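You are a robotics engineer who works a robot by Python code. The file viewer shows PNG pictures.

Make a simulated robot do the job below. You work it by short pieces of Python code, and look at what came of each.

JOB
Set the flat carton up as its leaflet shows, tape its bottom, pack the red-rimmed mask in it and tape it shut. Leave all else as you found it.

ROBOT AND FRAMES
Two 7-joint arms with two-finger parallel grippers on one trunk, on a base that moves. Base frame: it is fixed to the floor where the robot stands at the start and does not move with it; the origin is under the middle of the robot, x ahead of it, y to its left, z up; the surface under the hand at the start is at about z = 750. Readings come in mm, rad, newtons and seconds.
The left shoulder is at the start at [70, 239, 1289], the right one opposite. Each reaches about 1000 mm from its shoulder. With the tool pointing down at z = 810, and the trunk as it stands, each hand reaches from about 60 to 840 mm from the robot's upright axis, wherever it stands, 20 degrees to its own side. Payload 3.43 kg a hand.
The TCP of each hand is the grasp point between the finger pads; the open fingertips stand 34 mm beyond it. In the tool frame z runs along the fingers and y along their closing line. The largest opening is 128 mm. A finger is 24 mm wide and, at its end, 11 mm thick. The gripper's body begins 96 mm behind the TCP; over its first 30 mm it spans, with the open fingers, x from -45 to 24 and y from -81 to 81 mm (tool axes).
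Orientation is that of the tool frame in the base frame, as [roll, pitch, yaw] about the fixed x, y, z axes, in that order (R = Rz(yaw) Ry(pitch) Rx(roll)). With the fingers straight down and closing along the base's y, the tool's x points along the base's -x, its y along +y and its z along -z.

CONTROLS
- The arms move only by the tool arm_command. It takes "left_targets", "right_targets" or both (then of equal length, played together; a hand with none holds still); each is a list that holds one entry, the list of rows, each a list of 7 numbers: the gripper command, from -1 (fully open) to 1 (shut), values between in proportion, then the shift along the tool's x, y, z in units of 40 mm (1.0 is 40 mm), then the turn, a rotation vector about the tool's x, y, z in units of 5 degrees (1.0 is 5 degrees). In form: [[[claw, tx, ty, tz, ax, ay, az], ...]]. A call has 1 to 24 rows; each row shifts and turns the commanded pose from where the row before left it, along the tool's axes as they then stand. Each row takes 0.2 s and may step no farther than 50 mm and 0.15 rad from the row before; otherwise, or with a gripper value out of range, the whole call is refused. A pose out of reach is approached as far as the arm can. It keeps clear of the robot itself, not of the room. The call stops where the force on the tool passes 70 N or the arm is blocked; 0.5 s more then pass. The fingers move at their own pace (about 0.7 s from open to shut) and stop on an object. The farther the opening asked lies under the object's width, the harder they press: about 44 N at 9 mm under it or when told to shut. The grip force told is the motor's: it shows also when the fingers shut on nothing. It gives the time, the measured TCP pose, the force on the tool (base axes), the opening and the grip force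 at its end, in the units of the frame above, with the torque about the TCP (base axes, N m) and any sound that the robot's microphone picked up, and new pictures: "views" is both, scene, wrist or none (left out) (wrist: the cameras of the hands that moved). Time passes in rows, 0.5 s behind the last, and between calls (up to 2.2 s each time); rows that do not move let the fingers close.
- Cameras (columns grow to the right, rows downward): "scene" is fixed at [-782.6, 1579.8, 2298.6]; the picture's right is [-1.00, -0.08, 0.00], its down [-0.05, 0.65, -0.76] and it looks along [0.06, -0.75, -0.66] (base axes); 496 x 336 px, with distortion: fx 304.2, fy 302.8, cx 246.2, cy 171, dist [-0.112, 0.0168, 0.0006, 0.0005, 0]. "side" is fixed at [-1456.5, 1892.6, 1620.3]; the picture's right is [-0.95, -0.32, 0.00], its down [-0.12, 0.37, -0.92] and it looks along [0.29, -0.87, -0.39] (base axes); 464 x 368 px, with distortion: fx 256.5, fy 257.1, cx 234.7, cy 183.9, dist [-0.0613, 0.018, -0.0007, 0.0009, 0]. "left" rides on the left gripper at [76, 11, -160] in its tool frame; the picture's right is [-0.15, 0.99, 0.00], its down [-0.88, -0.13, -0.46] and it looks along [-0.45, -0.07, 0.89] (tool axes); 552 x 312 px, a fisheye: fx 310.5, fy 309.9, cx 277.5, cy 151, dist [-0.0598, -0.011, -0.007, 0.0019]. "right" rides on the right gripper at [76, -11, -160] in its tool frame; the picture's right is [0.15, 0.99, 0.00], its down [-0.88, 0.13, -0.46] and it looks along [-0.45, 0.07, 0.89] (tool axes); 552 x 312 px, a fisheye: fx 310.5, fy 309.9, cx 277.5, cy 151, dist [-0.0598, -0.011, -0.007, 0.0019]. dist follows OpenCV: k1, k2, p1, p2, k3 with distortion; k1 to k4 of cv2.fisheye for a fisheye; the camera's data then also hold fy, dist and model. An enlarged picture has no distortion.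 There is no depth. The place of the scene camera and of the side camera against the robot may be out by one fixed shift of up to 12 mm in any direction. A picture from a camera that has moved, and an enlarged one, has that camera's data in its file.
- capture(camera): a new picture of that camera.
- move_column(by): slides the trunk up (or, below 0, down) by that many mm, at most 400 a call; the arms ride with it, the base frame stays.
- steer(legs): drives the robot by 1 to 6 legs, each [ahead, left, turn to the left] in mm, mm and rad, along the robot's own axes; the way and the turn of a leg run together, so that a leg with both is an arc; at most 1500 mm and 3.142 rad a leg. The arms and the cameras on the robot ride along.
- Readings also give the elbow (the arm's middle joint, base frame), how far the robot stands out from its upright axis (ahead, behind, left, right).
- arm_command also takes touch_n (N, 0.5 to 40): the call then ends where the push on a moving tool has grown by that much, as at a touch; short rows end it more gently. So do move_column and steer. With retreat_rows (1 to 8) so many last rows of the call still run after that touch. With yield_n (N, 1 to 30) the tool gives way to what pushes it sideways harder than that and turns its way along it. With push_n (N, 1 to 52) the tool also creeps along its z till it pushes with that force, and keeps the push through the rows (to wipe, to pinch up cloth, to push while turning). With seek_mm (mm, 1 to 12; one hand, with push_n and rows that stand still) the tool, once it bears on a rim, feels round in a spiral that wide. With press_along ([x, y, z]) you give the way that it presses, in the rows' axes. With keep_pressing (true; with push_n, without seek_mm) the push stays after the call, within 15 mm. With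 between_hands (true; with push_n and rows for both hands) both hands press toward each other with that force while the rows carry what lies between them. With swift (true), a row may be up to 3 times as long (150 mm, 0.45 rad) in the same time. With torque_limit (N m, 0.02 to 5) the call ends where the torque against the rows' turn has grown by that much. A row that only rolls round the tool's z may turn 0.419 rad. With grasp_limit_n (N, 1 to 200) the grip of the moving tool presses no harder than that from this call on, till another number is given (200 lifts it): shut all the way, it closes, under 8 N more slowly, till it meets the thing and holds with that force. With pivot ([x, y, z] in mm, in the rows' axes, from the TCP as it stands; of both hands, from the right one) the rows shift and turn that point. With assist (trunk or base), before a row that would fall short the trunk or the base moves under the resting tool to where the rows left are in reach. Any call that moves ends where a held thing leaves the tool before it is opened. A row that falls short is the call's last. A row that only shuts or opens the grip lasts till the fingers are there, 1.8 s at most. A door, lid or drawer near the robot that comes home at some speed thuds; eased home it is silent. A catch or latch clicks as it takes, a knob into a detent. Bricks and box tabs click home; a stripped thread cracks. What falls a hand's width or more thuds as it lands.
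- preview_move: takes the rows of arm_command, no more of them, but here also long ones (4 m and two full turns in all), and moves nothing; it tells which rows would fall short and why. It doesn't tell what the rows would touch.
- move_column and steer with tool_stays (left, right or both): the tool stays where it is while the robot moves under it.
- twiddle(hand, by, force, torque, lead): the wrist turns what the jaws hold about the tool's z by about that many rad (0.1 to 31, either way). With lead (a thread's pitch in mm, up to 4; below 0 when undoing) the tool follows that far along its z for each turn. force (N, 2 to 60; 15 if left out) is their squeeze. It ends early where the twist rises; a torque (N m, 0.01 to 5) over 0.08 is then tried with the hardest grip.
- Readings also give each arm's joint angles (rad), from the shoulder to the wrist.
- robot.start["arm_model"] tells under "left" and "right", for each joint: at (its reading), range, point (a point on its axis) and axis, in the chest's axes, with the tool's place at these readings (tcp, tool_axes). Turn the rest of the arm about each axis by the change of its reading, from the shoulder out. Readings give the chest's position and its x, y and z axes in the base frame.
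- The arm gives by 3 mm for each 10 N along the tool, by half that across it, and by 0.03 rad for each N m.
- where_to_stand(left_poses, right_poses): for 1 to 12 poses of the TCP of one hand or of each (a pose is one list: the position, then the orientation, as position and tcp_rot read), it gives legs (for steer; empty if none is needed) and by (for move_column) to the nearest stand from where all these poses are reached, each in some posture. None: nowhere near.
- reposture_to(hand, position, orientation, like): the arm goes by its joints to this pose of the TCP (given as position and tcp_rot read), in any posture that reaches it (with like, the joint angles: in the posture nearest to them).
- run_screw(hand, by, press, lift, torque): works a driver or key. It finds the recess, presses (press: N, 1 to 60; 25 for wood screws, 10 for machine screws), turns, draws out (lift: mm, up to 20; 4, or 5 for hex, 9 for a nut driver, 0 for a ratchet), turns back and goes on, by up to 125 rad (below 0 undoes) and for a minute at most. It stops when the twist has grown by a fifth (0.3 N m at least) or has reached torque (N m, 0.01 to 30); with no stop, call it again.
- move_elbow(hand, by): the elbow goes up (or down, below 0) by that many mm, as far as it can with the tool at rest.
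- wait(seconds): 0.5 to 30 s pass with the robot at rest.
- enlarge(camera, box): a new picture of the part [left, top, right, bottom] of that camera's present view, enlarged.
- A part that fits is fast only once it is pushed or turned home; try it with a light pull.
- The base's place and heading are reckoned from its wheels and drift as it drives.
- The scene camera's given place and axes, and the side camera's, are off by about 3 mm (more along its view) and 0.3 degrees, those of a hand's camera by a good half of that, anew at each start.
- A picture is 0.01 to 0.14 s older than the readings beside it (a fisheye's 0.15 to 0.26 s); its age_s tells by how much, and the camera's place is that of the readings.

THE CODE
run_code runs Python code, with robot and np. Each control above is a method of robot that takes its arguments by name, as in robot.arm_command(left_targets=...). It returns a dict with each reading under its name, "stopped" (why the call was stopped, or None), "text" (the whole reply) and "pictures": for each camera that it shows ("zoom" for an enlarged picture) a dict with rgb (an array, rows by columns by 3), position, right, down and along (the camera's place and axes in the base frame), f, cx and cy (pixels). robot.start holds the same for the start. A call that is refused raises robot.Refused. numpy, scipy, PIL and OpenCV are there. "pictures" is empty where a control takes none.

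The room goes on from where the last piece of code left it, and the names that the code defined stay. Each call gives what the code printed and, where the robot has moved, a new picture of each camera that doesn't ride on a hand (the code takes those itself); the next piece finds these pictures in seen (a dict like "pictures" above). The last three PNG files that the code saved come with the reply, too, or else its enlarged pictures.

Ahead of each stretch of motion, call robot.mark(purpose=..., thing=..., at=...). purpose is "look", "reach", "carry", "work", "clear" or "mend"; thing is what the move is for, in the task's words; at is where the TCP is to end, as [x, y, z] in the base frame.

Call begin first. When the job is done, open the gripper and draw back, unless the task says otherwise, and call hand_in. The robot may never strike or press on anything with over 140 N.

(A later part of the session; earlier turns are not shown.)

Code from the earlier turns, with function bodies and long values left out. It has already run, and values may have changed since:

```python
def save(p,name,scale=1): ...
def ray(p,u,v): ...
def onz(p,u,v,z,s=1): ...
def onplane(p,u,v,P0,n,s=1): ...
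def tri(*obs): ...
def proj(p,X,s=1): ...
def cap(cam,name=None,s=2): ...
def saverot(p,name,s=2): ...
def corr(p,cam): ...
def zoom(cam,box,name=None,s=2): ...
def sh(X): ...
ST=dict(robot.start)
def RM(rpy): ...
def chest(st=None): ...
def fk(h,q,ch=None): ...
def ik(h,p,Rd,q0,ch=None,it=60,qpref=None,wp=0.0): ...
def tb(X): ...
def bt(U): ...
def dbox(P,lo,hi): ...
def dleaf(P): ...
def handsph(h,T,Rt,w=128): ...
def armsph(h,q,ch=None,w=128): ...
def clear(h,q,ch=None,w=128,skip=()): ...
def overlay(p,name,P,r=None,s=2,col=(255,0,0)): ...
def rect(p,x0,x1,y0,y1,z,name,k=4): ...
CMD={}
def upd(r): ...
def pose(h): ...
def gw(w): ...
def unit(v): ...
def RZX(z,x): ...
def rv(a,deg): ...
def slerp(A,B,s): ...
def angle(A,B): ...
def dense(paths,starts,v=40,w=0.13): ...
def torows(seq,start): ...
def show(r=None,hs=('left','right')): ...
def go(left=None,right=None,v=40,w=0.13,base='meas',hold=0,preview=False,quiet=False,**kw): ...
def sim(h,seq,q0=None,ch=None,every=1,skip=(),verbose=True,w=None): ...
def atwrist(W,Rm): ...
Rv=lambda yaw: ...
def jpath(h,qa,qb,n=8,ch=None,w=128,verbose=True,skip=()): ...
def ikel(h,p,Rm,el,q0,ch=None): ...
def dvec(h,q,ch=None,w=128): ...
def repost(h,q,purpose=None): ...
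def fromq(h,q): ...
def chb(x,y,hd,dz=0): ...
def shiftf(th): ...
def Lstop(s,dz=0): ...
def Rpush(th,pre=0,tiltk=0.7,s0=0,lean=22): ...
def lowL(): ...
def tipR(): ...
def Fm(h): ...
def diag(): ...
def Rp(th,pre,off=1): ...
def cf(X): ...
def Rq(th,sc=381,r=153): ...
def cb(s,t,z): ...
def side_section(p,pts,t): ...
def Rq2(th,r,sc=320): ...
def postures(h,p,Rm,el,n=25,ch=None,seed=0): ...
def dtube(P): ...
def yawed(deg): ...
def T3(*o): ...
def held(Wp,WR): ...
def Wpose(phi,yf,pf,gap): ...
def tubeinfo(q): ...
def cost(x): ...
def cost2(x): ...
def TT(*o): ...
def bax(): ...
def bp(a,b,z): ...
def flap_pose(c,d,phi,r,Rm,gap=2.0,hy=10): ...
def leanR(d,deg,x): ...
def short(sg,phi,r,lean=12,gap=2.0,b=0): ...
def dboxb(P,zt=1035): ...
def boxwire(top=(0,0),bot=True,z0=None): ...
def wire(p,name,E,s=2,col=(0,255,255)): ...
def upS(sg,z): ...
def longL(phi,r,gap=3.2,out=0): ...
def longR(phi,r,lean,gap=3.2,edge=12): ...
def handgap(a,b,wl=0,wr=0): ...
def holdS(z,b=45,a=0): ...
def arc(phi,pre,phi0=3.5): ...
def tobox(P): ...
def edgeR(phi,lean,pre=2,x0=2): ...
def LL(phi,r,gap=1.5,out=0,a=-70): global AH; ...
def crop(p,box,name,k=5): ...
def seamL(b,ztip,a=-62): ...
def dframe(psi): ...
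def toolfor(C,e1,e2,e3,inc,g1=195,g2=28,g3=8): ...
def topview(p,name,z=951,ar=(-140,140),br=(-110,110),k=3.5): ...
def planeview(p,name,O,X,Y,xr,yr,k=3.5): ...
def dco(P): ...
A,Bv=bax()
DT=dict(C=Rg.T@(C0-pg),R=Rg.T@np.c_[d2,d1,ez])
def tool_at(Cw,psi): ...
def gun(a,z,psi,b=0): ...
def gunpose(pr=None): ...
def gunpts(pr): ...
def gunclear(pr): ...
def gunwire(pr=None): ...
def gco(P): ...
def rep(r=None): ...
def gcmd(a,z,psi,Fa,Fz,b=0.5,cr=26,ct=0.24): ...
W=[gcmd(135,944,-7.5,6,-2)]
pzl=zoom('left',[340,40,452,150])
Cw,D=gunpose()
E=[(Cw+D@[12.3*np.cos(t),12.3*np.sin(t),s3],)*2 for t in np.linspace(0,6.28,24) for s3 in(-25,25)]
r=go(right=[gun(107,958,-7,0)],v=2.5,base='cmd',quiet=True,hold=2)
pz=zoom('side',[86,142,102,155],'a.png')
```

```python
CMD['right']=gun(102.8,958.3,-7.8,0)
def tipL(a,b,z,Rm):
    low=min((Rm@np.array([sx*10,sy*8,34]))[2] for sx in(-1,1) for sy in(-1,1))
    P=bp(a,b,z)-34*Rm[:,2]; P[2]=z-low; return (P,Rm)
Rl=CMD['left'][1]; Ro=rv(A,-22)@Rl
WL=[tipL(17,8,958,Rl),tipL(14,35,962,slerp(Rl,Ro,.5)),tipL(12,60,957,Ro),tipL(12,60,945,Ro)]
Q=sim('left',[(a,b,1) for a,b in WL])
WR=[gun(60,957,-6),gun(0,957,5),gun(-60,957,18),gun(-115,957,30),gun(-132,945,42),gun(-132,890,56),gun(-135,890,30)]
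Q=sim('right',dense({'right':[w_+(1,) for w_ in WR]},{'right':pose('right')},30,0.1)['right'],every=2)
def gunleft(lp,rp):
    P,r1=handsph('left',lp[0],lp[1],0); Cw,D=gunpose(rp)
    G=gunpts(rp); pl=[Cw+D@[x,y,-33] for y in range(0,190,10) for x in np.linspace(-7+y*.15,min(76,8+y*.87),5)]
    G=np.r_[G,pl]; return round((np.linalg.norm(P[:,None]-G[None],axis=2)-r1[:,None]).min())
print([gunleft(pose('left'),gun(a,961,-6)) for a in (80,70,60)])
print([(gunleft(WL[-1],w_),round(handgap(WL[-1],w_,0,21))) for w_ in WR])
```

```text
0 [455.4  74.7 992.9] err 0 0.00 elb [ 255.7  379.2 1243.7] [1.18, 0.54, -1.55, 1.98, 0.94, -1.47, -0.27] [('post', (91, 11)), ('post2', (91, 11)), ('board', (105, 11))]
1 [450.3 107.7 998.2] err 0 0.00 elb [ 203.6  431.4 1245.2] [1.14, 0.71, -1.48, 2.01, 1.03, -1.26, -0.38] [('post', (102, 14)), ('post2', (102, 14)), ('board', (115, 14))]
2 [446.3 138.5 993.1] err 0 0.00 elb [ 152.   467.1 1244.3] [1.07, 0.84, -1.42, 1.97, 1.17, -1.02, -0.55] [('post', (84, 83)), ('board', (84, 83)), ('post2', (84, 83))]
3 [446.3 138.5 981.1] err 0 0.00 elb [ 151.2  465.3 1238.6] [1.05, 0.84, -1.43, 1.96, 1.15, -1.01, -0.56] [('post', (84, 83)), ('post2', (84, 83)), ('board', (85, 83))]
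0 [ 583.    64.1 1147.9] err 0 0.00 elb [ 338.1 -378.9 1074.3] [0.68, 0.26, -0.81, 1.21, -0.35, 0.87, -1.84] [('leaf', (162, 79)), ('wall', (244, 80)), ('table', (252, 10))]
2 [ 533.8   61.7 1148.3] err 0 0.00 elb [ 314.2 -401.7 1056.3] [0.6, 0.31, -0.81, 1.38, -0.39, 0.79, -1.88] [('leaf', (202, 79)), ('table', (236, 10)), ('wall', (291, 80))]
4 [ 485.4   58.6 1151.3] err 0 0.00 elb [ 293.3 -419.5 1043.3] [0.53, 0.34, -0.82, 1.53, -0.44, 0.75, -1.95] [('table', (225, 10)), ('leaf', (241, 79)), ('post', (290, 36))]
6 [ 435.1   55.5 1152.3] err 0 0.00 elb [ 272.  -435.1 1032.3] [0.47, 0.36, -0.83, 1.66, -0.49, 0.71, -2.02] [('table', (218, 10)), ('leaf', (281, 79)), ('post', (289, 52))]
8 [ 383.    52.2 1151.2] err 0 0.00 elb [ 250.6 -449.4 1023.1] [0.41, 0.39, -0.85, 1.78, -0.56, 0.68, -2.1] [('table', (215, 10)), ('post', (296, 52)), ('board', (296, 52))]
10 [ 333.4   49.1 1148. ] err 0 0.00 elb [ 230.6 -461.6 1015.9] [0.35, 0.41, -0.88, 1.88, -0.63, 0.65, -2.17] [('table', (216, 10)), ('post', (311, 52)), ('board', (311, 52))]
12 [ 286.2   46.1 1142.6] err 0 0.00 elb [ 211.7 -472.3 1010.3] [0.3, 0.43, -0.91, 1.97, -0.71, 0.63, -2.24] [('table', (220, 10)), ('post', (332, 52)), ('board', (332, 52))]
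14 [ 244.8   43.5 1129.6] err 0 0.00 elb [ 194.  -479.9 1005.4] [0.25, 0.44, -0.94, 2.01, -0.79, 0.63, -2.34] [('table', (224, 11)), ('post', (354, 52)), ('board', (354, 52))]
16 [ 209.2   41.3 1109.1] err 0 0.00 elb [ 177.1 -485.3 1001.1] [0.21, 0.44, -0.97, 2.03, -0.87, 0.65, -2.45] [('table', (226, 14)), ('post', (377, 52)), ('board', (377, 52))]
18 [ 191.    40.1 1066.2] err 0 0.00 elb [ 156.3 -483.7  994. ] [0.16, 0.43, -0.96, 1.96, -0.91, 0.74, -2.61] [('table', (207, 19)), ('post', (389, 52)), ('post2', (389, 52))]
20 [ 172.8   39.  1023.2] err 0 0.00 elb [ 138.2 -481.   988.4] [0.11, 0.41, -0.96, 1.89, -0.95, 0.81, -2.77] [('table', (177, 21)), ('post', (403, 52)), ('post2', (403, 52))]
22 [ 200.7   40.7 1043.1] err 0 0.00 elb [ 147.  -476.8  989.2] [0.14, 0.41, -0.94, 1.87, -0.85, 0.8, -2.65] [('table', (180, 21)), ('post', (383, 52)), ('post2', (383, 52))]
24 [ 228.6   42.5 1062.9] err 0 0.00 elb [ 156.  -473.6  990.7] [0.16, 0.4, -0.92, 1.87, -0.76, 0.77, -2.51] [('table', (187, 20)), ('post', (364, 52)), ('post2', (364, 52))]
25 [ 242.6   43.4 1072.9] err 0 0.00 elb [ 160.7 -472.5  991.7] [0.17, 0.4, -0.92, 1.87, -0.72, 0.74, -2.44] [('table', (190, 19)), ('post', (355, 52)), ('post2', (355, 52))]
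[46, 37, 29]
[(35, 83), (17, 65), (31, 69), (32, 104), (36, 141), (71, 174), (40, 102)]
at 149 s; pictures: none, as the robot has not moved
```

```python
robot.mark(purpose='work',thing="tape, along the carton's bottom seam",at=gun(60,957,-6)[0].tolist())
r=go(right=[gun(98,956.5,-7.5,0),gun(60,956.5,-5,0)],v=[4,8],base='cmd',quiet=True); rep(r)
pz=zoom('side',[84,138,108,157],'a.png'); pL=cap('left','b.png')
```

```text
roller [ 62.3   0.6 962.2] psi -5.3 F(a,b,z) [1.1 0.2 9.5] T [0.01, 0.29, -0.04] w 21.7 | left [ 17.7   1.8 950.9] [-1.3, -0.1, 11.6] | (None, 'rip', None)
at 151 s; pictures: scene, side, a.png, b.png
```

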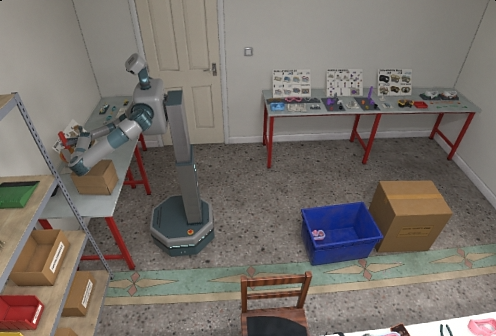

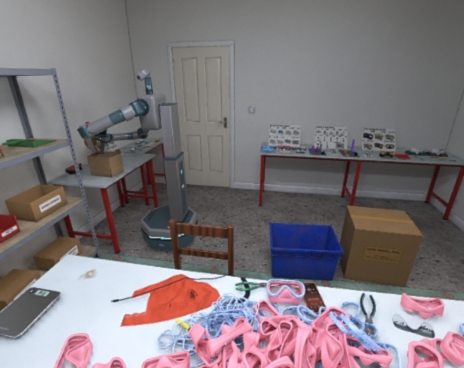

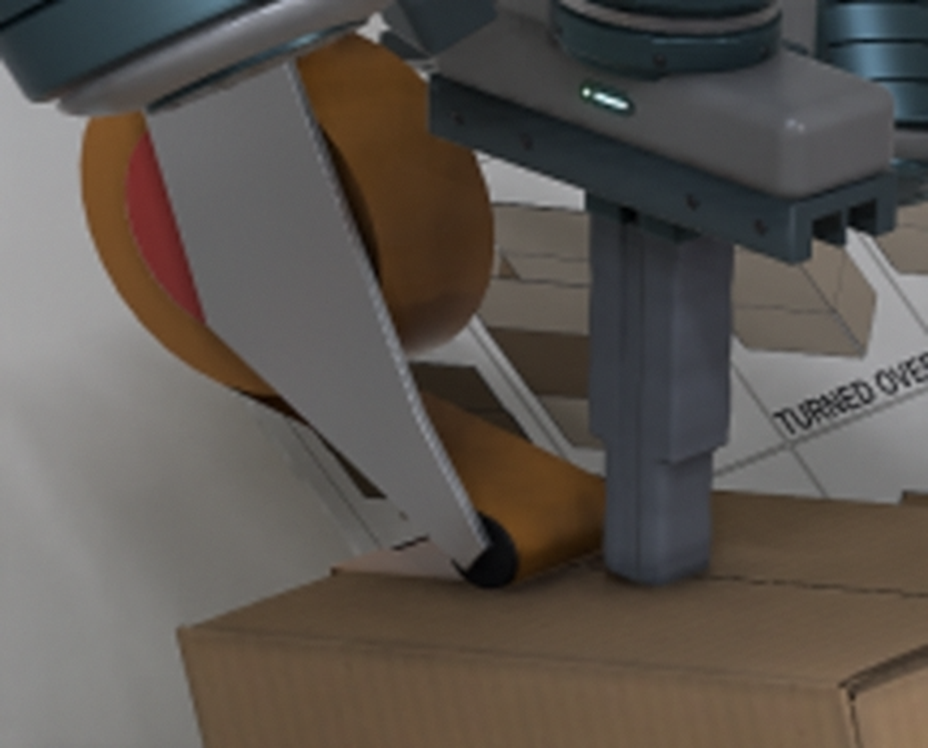

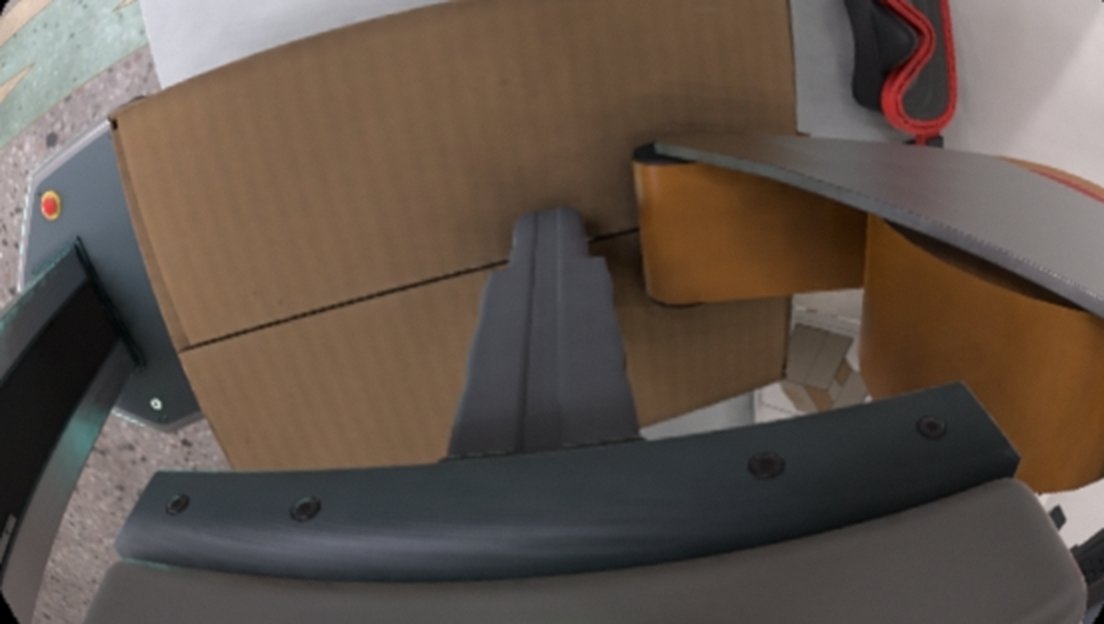

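```python
robot.mark(purpose='work',thing='carton, held down beside the seam',at=WL[-1][0].tolist())
WL=[tipL(17,4,956,Rl),tipL(14,35,962,slerp(Rl,Ro,.5)),tipL(12,60,956,Ro),tipL(12,60,945.5,Ro)]
r=go(left=WL,v=[10,22,18,5],base='cmd',quiet=True); rep(r)
pz=zoom('side',[78,128,148,188],'a.png'); pL=cap('left','b.png')
```

```text
roller [ 61.6   0.5 962.2] psi -5.4 F(a,b,z) [ 0.2 -0.   9.9] T [-0.1, 0.4, 0.05] w 21.7 | left [ 11.   61.3 954.7] [-1.7, 0.5, 5.0] | (None, None, None)
at 153 s; pictures: scene, side, a.png, b.png
```

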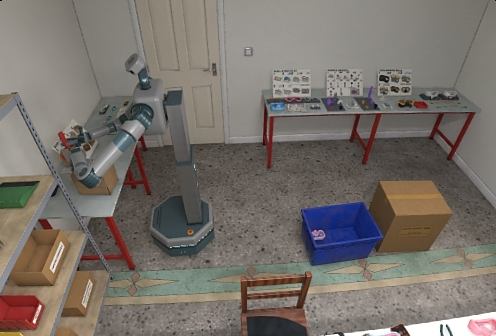

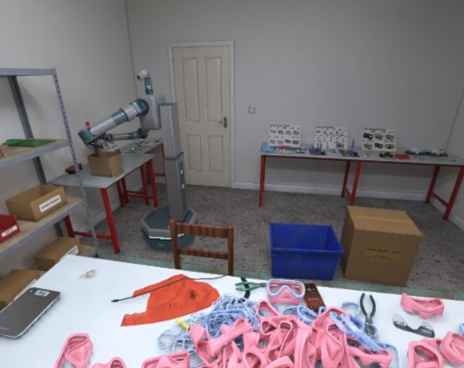

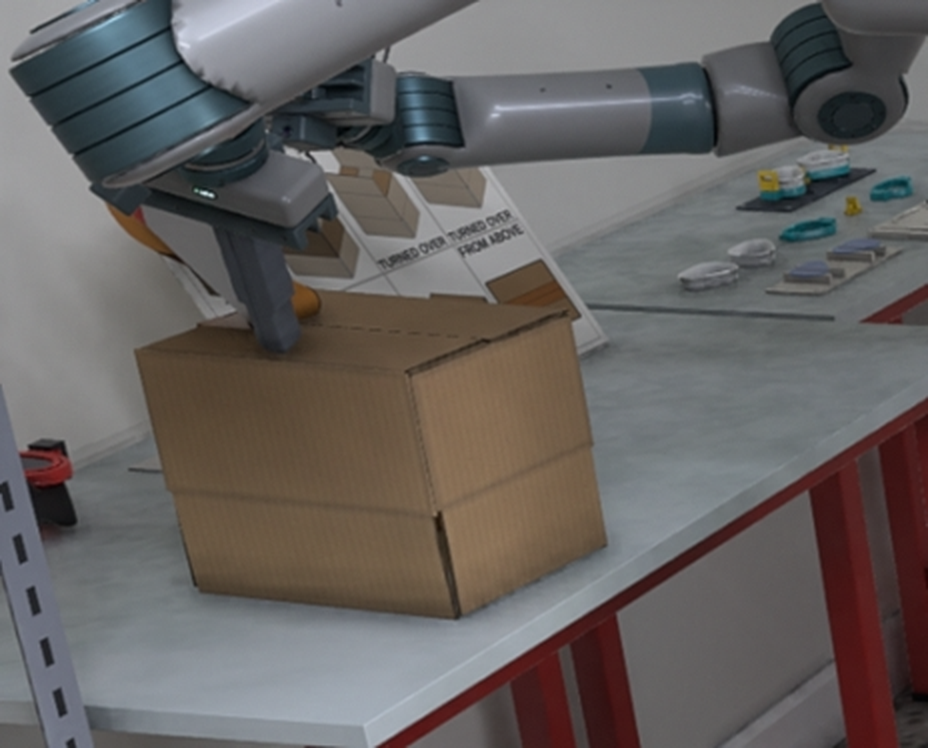

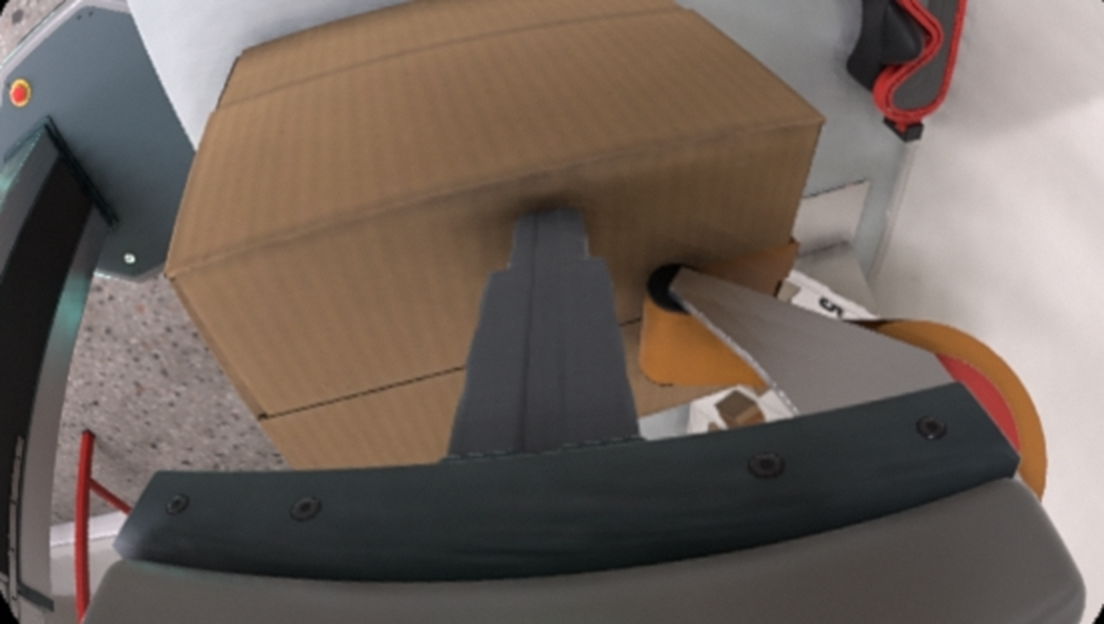

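```python
W=[gcmd(58,961.8,-5,1,9.5,0,ct=.45),gcmd(0,961.8,4,1.5,9.5,0,ct=.45),gcmd(-55,961.8,15,1.5,9.5,0,ct=.45),gcmd(-108,961.8,26,1.5,9.5,0,ct=.45)]
for w_ in W: print(tobox(gunpose(w_)[0]))
robot.mark(purpose='work',thing="tape, along the carton's bottom seam",at=W[-1][0].tolist())
r=go(left=[tipL(11,60,942,Ro)],right=W[:2],v=[4,11],base='cmd',quiet=True); rep(r)
if 4<ST['right_contact_force'][2]+4.2<16:
    r=go(right=W[2:],v=14,w=0.05,base='cmd',quiet=True); rep(r)
pz=zoom('side',[78,118,148,178],'a.png'); pL=cap('left','b.png'); zoom('scene',[62,135,132,205],'c.png');
```

```text
[ 59.    0.  957.2]
[ -1.2   0.  957.6]
[-58.1  -0.  957.3]
[-112.7    0.   956.3]
roller [  0.8   1.6 963.1] psi 4.0 F(a,b,z) [0.2 0.3 7.1] T [-0.06, 0.2, -0.02] w 21.7 | left [ 11.   60.9 954.2] [0.0, 0.0, 11.4] | (None, 'rip, rip', None)
roller [-106.    -0.4  963.3] psi 27.8 F(a,b,z) [ 1.2 -0.7 11.4] T [0.02, -0.71, 0.0] w 21.7 | left [ 10.9  60.7 954.2] [0.0, 0.1, 10.9] | (None, 'rip, rip, rip', None)
at 159 s; pictures: scene, side, a.png, b.png, c.png
```

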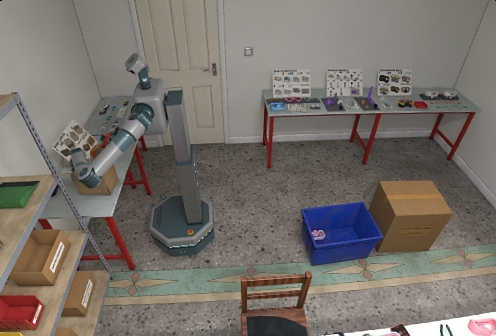

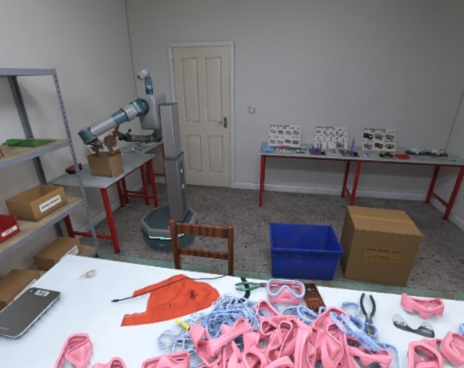

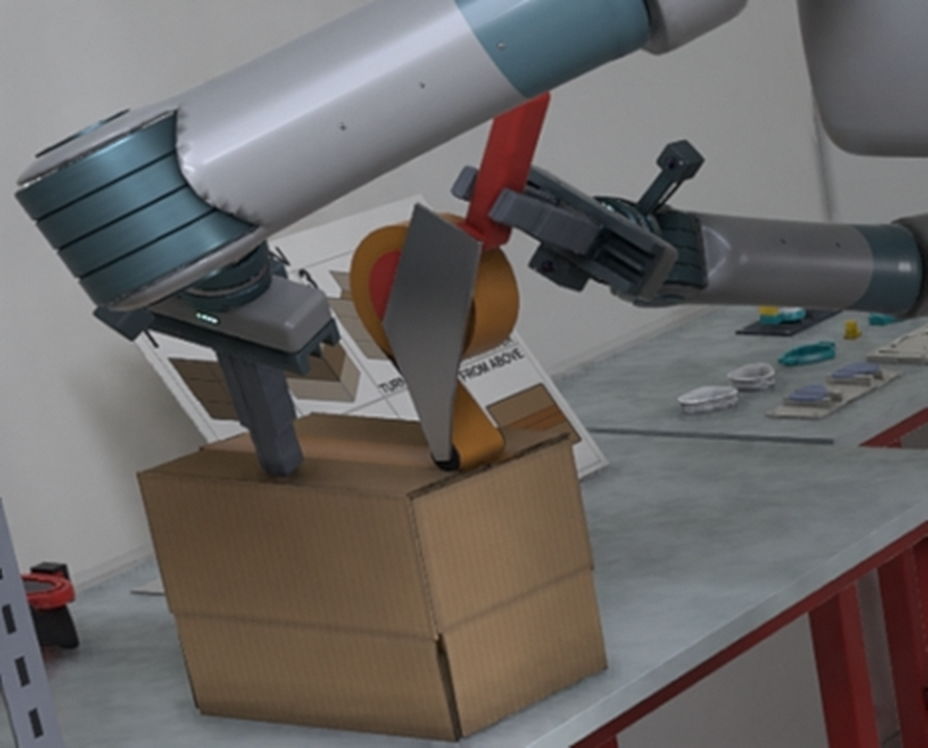

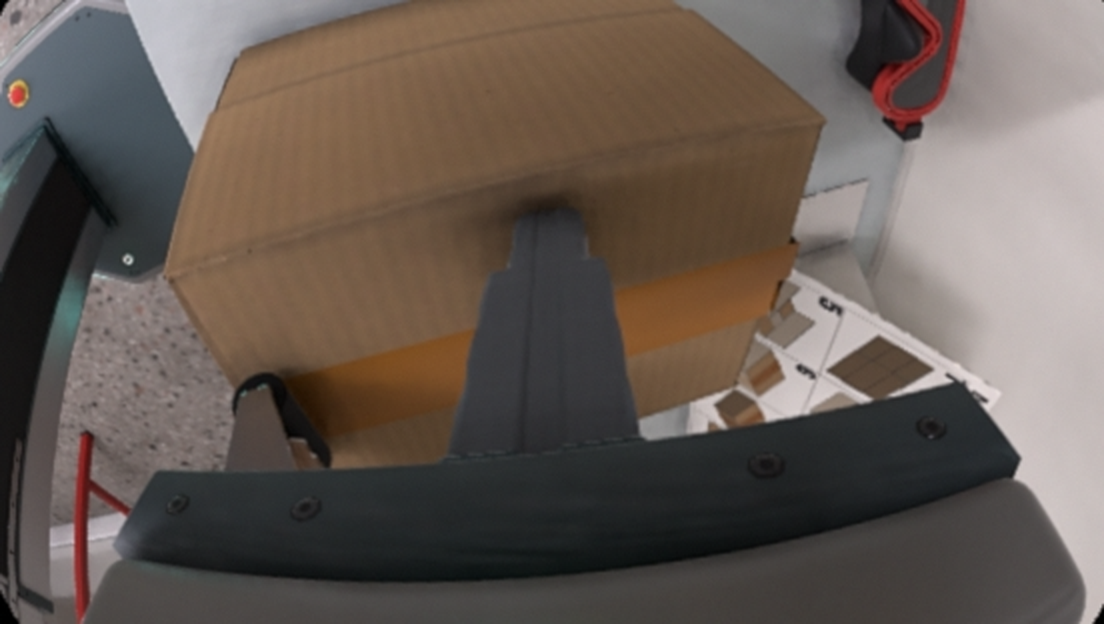

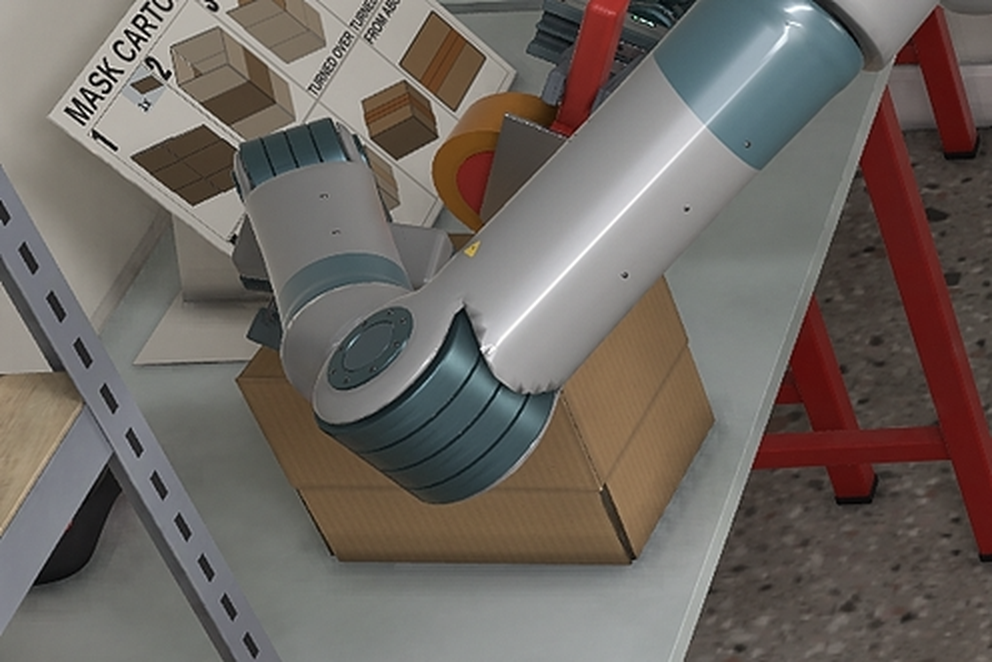

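```python
pz=zoom('side',[104,148,128,167])
Cw,D=gunpose()
E=[(Cw+D@[12.3*np.cos(t),12.3*np.sin(t),s3],)*2 for t in np.linspace(0,6.28,24) for s3 in(-25,25)]
E+=[(bp(-123,-89,945),bp(-123,89,945)),(bp(-123,89,945),bp(-123,89,840)),(bp(-123,-89,945),bp(-123,-89,840))]
wire(pz,'a.png',E)
pzl=zoom('left',[70,120,190,240]); wire(pzl,'b.png',E)
```

```text
at 159 s; pictures: a.png, b.png
```

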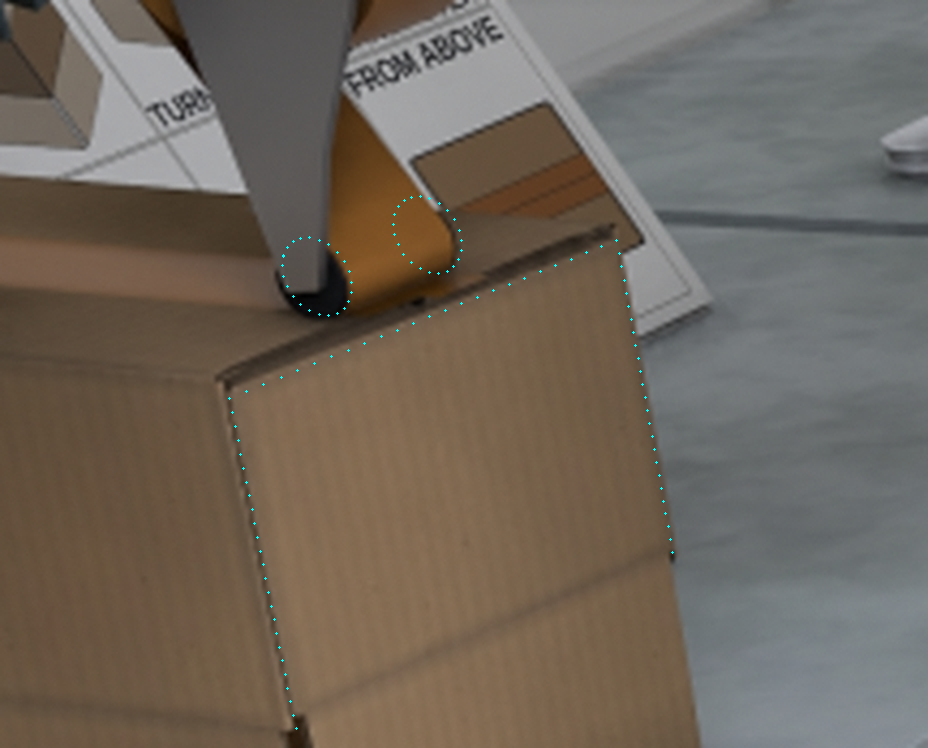

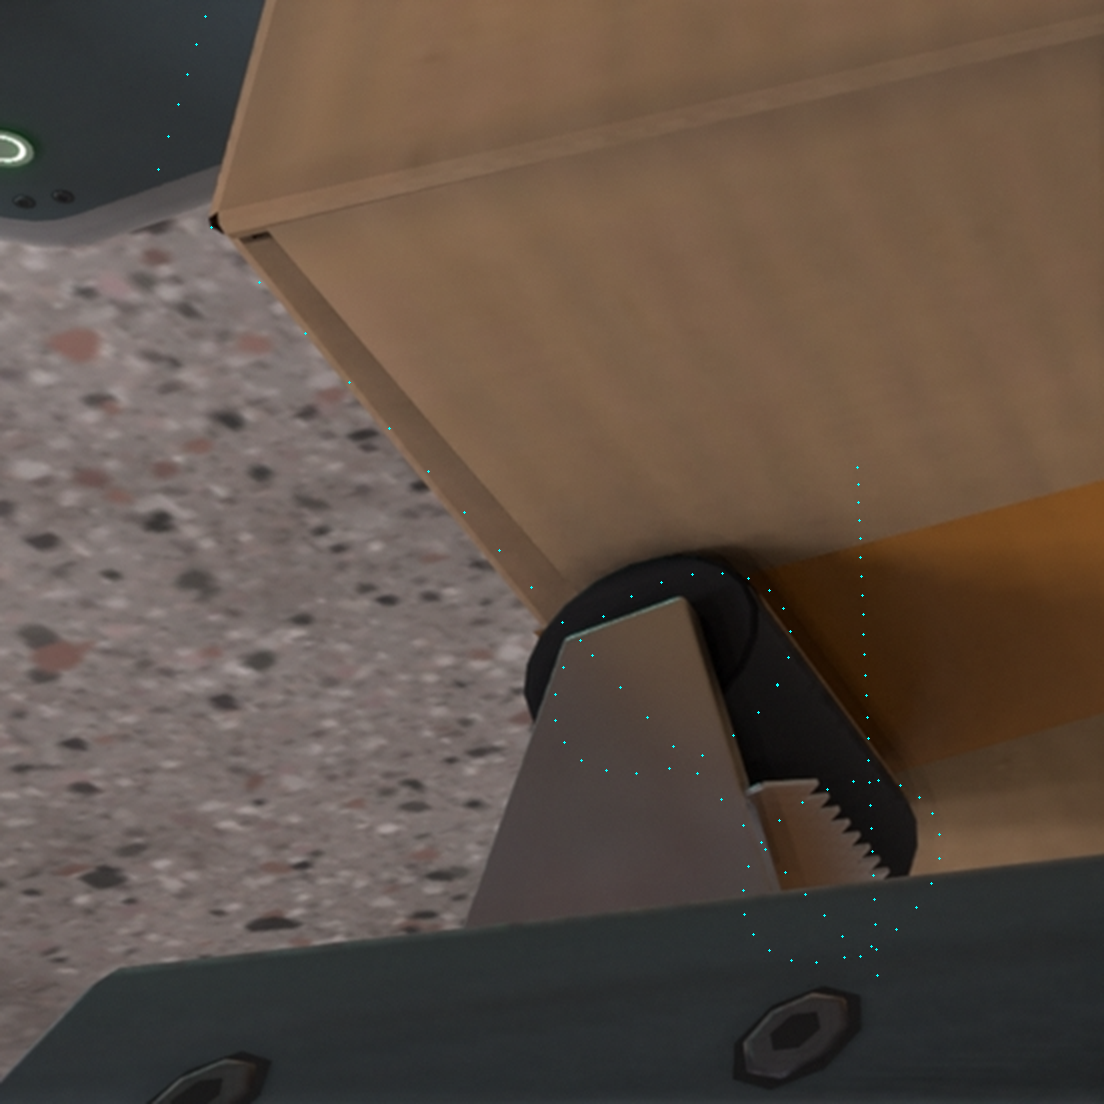

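```python
W=[gcmd(-118,962.5,30,1.5,9,0,ct=.45)]
for th,N,ps in ((22,8,36),(45,7,43),(68,6.5,50),(90,6,55)):
    t=np.radians(th); W.append(gcmd(-120.5-14.6*np.sin(t),947.7+14.6*np.cos(t),ps,-N*np.sin(t)+1.5*np.cos(t),N*np.cos(t)+1.5*np.sin(t),0,ct=.5))
W.append(gcmd(-135.3,936,56,-6,1.5,0,ct=.5))
for w_ in W: print(tobox(gunpose(w_)[0]))
robot.mark(purpose='work',thing="tape, over the carton's near edge",at=W[-1][0].tolist())
r=go(left=[tipL(11,60,940.5,Ro)],right=W,v=14,w=0.07,base='cmd',quiet=True,hold=1); rep(r)
pz=zoom('side',[98,132,138,168],'a.png'); zoom('scene',[72,145,132,200],'b.png');
```

```text
[-123.     0.   956.8]
[-127.1    0.   956.3]
[-128.9    0.   955. ]
[-130.     0.   952.4]
[-129.9    0.   949.2]
[-130.2    0.   937.5]
roller [-122.2   -1.1  952.4] psi 59.4 F(a,b,z) [-1.3 -0.7 14.8] T [0.03, -1.8, -0.06] w 23.3 | left [ 12.5  59.5 953.9] [-1.7, 0.2, 15.4] | (None, None, None)
at 162 s; pictures: scene, side, a.png, b.png
```

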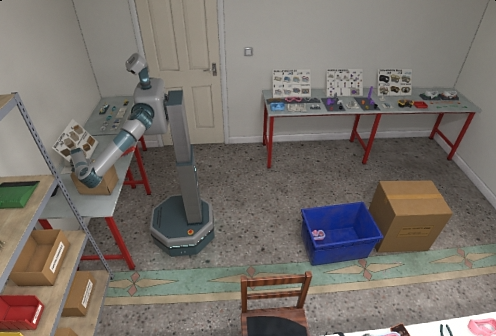

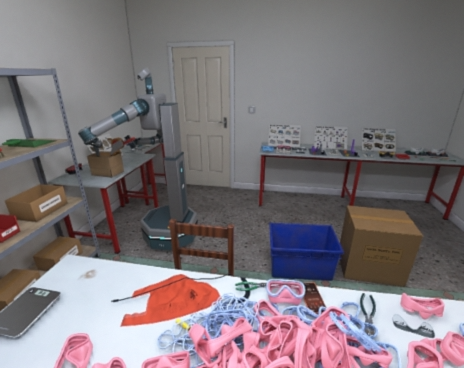

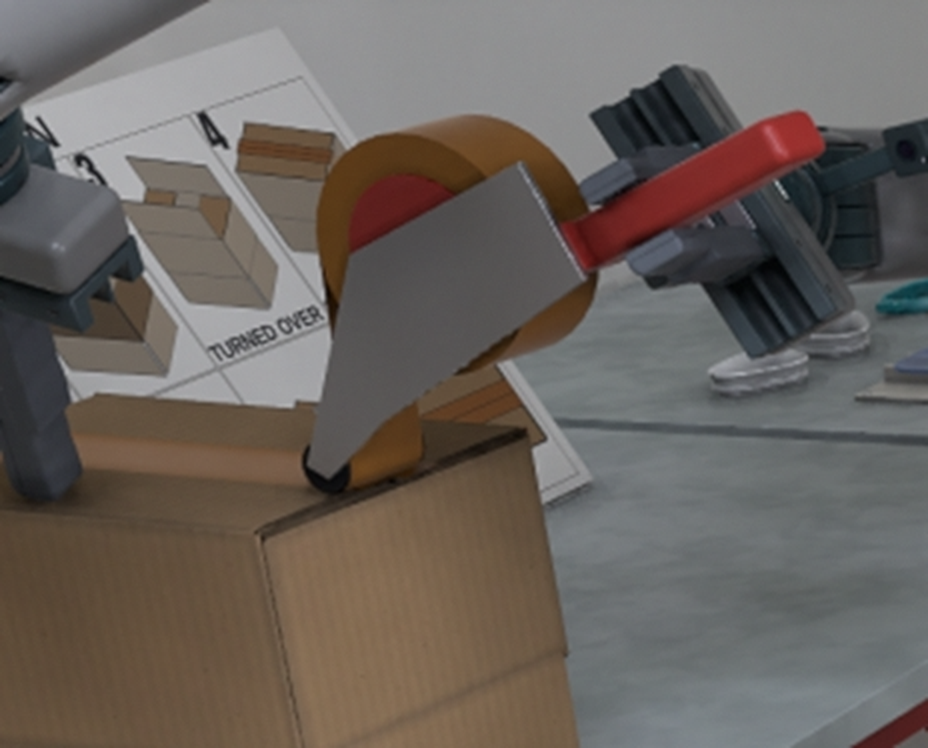

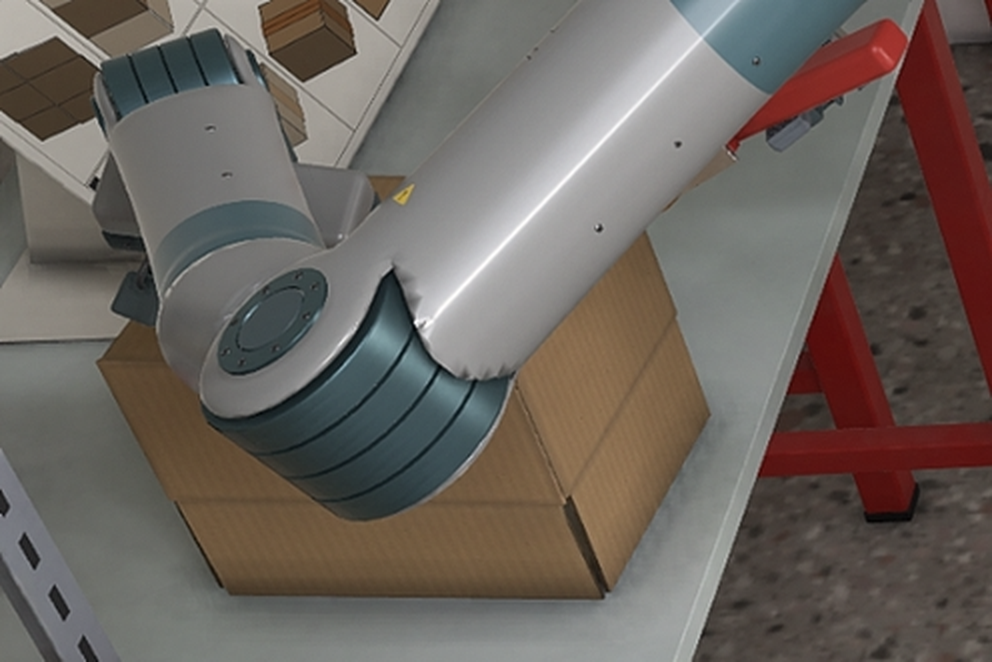

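```python
def gunlook(name='c.png',box=None):
    Cw,D=gunpose(); ps=cap('side'); ps=corr(ps,'side')
    uv=proj(ps,np.array([Cw+D@[x,y,-30] for x in(-35,125) for y in(-35,200)]),1); lo=uv.min(0)-1; hi=uv.max(0)+1
    pz=zoom('side',[int(lo[0]),int(lo[1]),int(hi[0])+1,int(hi[1])+1])
    planeview(pz,name,Cw-30*D[:,2],D[:,0],D[:,1],(-40,130),(-40,200),4.5); return pz
gunlook('a.png')
pz=zoom('side',[104,148,128,167]); Cw,D=gunpose()
E=[(Cw+D@[12.3*np.cos(t),12.3*np.sin(t),s3],)*2 for t in np.linspace(0,6.28,24) for s3 in(-25,25)]
E+=[(bp(-123,-89,945),bp(-123,89,945))]
wire(pz,'b.png',E); cap('right','c.png')
print(tobox(onplane(pz,283,272,bp(0,27,0),Bv,2)))
```

```text
[-95.9  27.  964.8]
at 162 s; pictures: a.png, b.png, c.png
```

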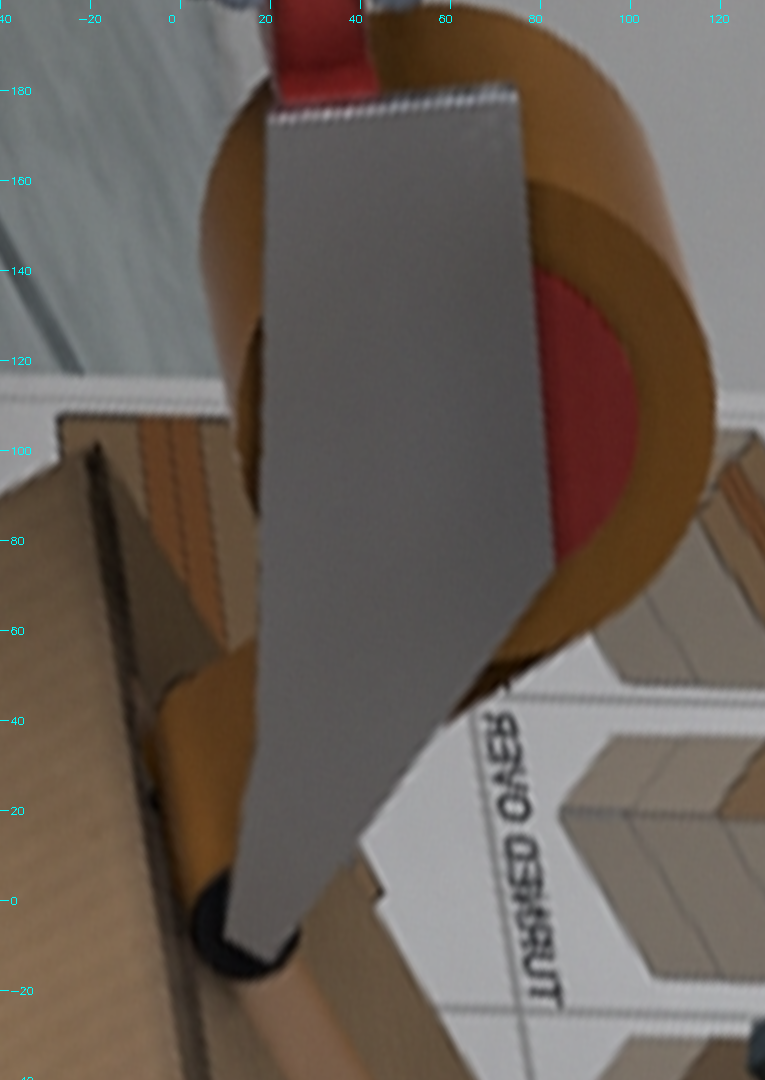

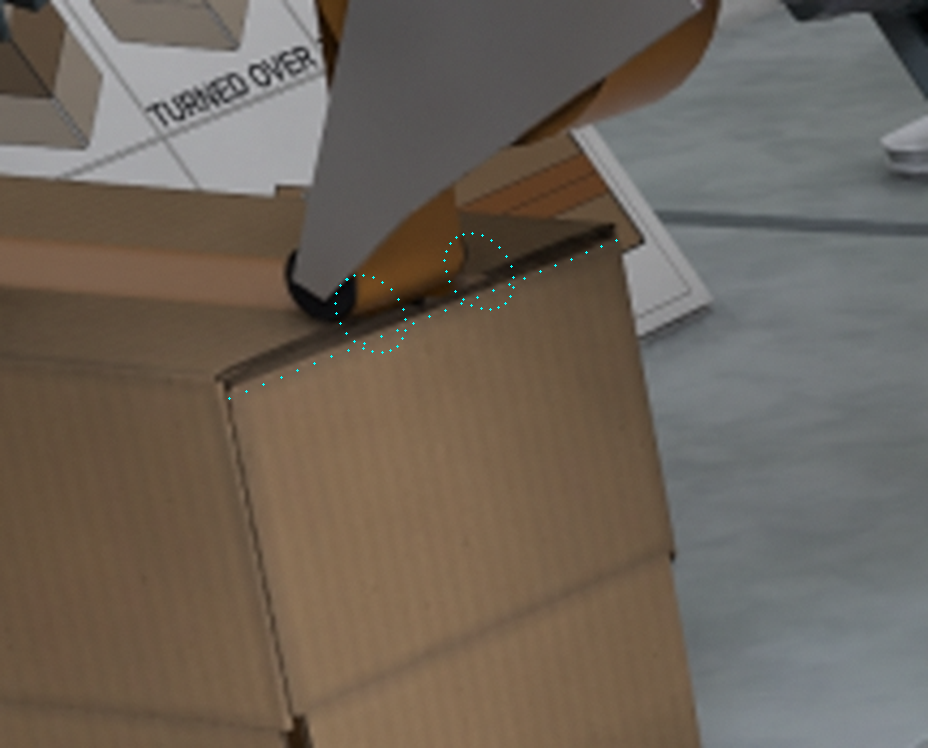

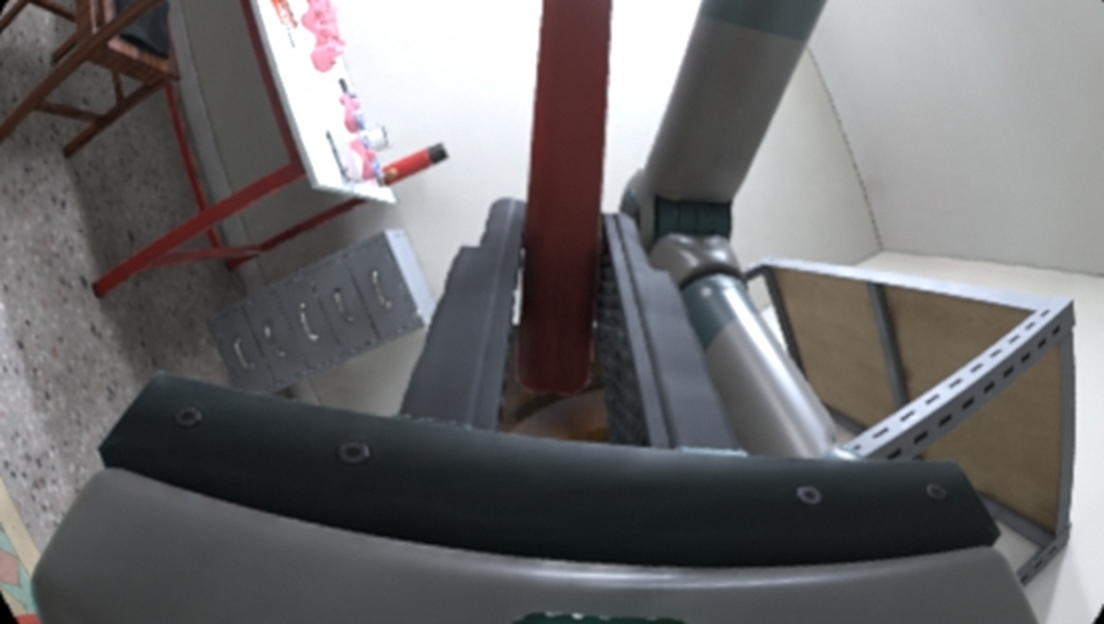

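```python
robot.mark(purpose='mend',thing='tape dispenser, eased at the near edge',at=gun(-127,951,55)[0].tolist())
r=go(right=[gun(-127,951,55.5)],v=5,base='cmd',quiet=True,hold=1); rep(r)
gunlook('a.png')
pz=zoom('side',[104,148,128,167]); Cw,D=gunpose()
E=[(Cw+D@[12.3*np.cos(t),12.3*np.sin(t),s3],)*2 for t in np.linspace(0,6.28,24) for s3 in(-25,25)]
E+=[(bp(-123,-89,945),bp(-123,89,945))]
wire(pz,'b.png',E); cap('right','c.png');
```

```text
roller [-122.4   -1.1  958.6] psi 57.3 F(a,b,z) [1.6 0.3 7. ] T [0.04, -0.72, 0.03] w 22.1 | left [ 12.5  59.5 953.8] [-2.6, 0.2, 16.1] | (None, None, None)
at 163 s; pictures: scene, side, a.png, b.png, c.png
```

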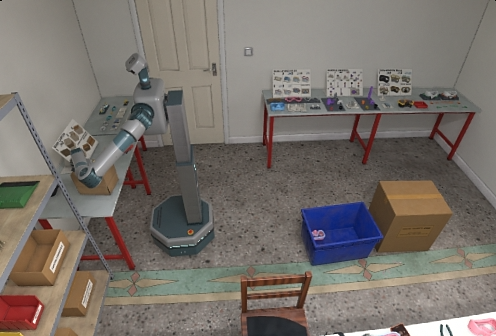

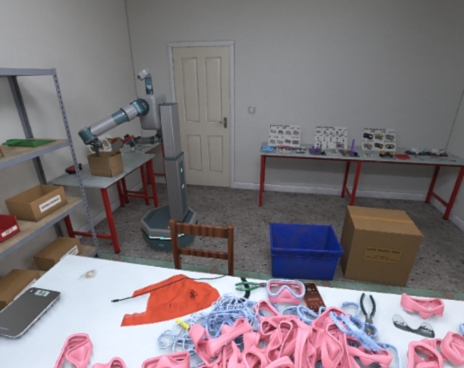

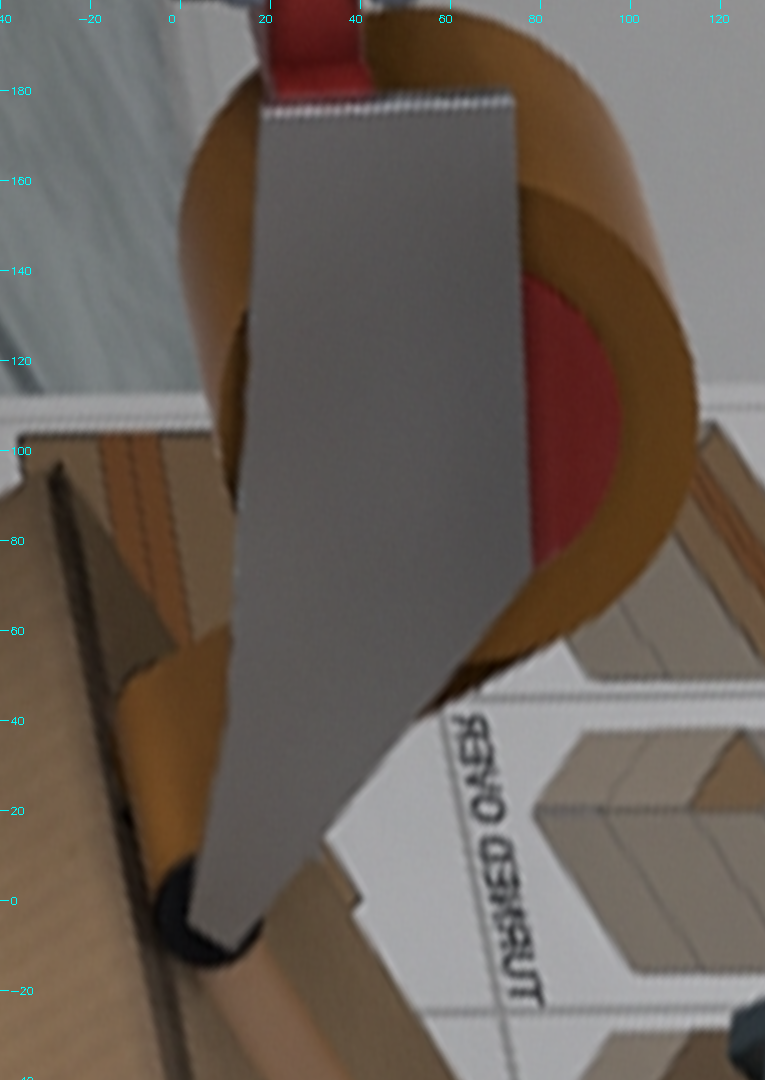

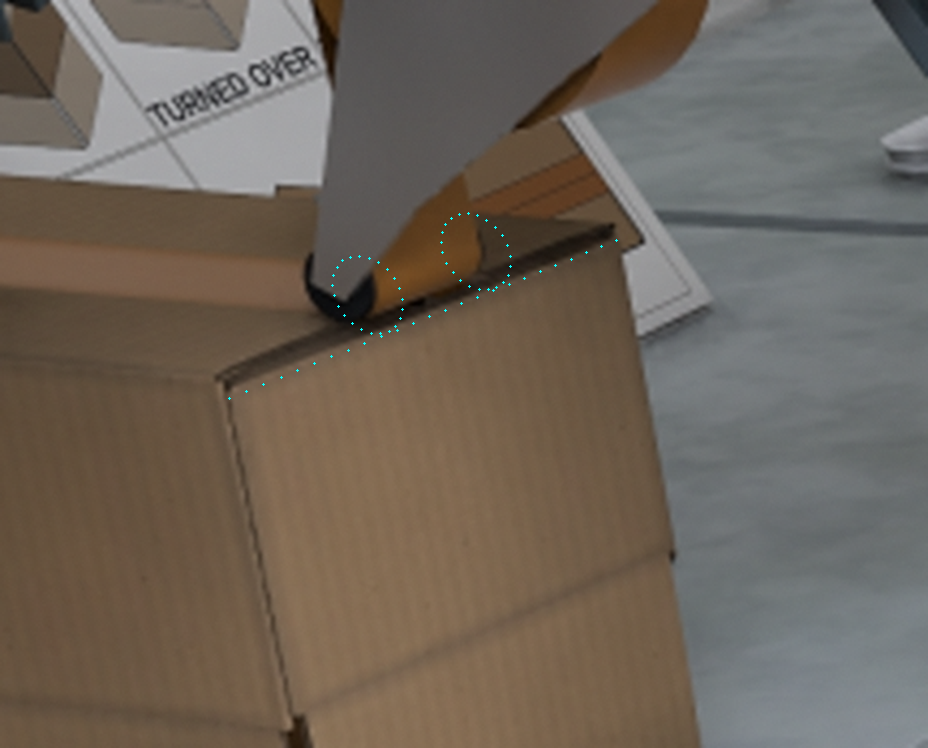

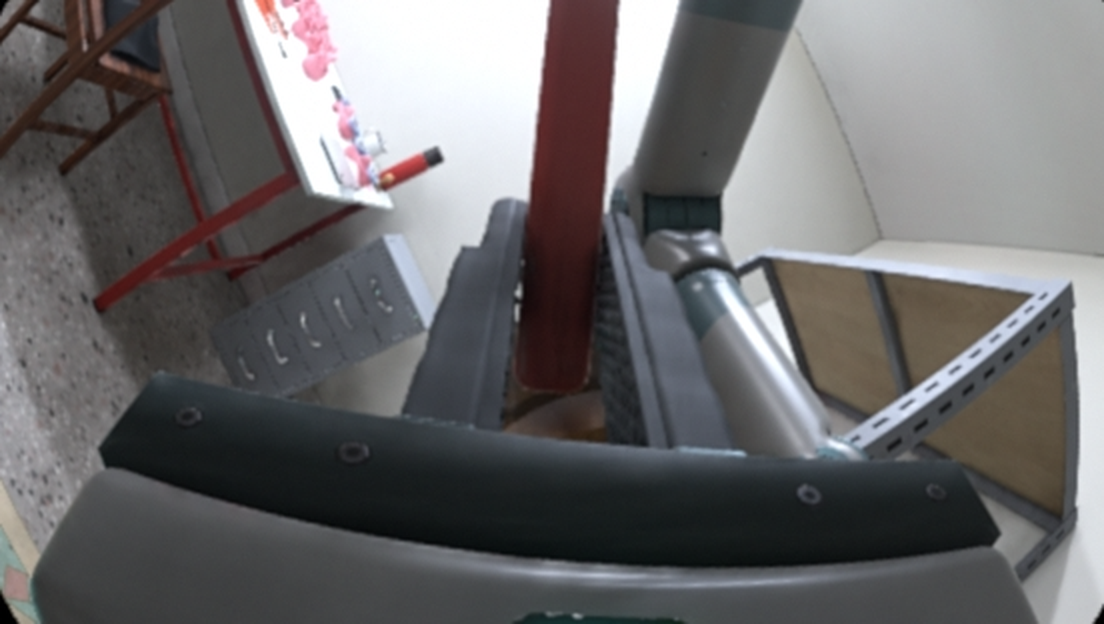

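```python
DT['C']=DT['C']+DT['R']@np.array([6.6,-5.3,0])
print(tobox(gunpose()[0]),tobox(gunpose(CMD['right'])[0]))
W=[gun(-126,954.5,55.5),gun(-133.5,954,55.5),gun(-134.5,950,55.5),gun(-132,945,55.5),gun(-130.5,938,55.5)]
robot.mark(purpose='work',thing="tape, over the carton's near edge",at=W[-1][0].tolist())
r=go(right=W,v=4,base='cmd',quiet=True,hold=1); rep(r)
def nearlook(name='b.png',box=[104,148,128,172]):
    pz=zoom('side',box); Cw,D=gunpose()
    E=[(Cw+D@[12.3*np.cos(t),12.3*np.sin(t),s3],)*2 for t in np.linspace(0,6.28,24) for s3 in(-27,25)]
    wire(pz,name,E); return pz
nearlook(); zoom('scene',[85,150,125,185],'c.png');
```

```text
[-114.4   -1.   961.3] [-118.9    0.   953.4]
roller [-128.    -1.5  939.1] psi 55.4 F(a,b,z) [-0.1 -0.4  0.7] T [-0.05, 0.32, 0.04] w 21.8 | left [ 12.7  59.6 953.8] [-3.1, 0.0, 16.3] | (None, None, None)
at 166 s; pictures: scene, side, b.png, c.png
```

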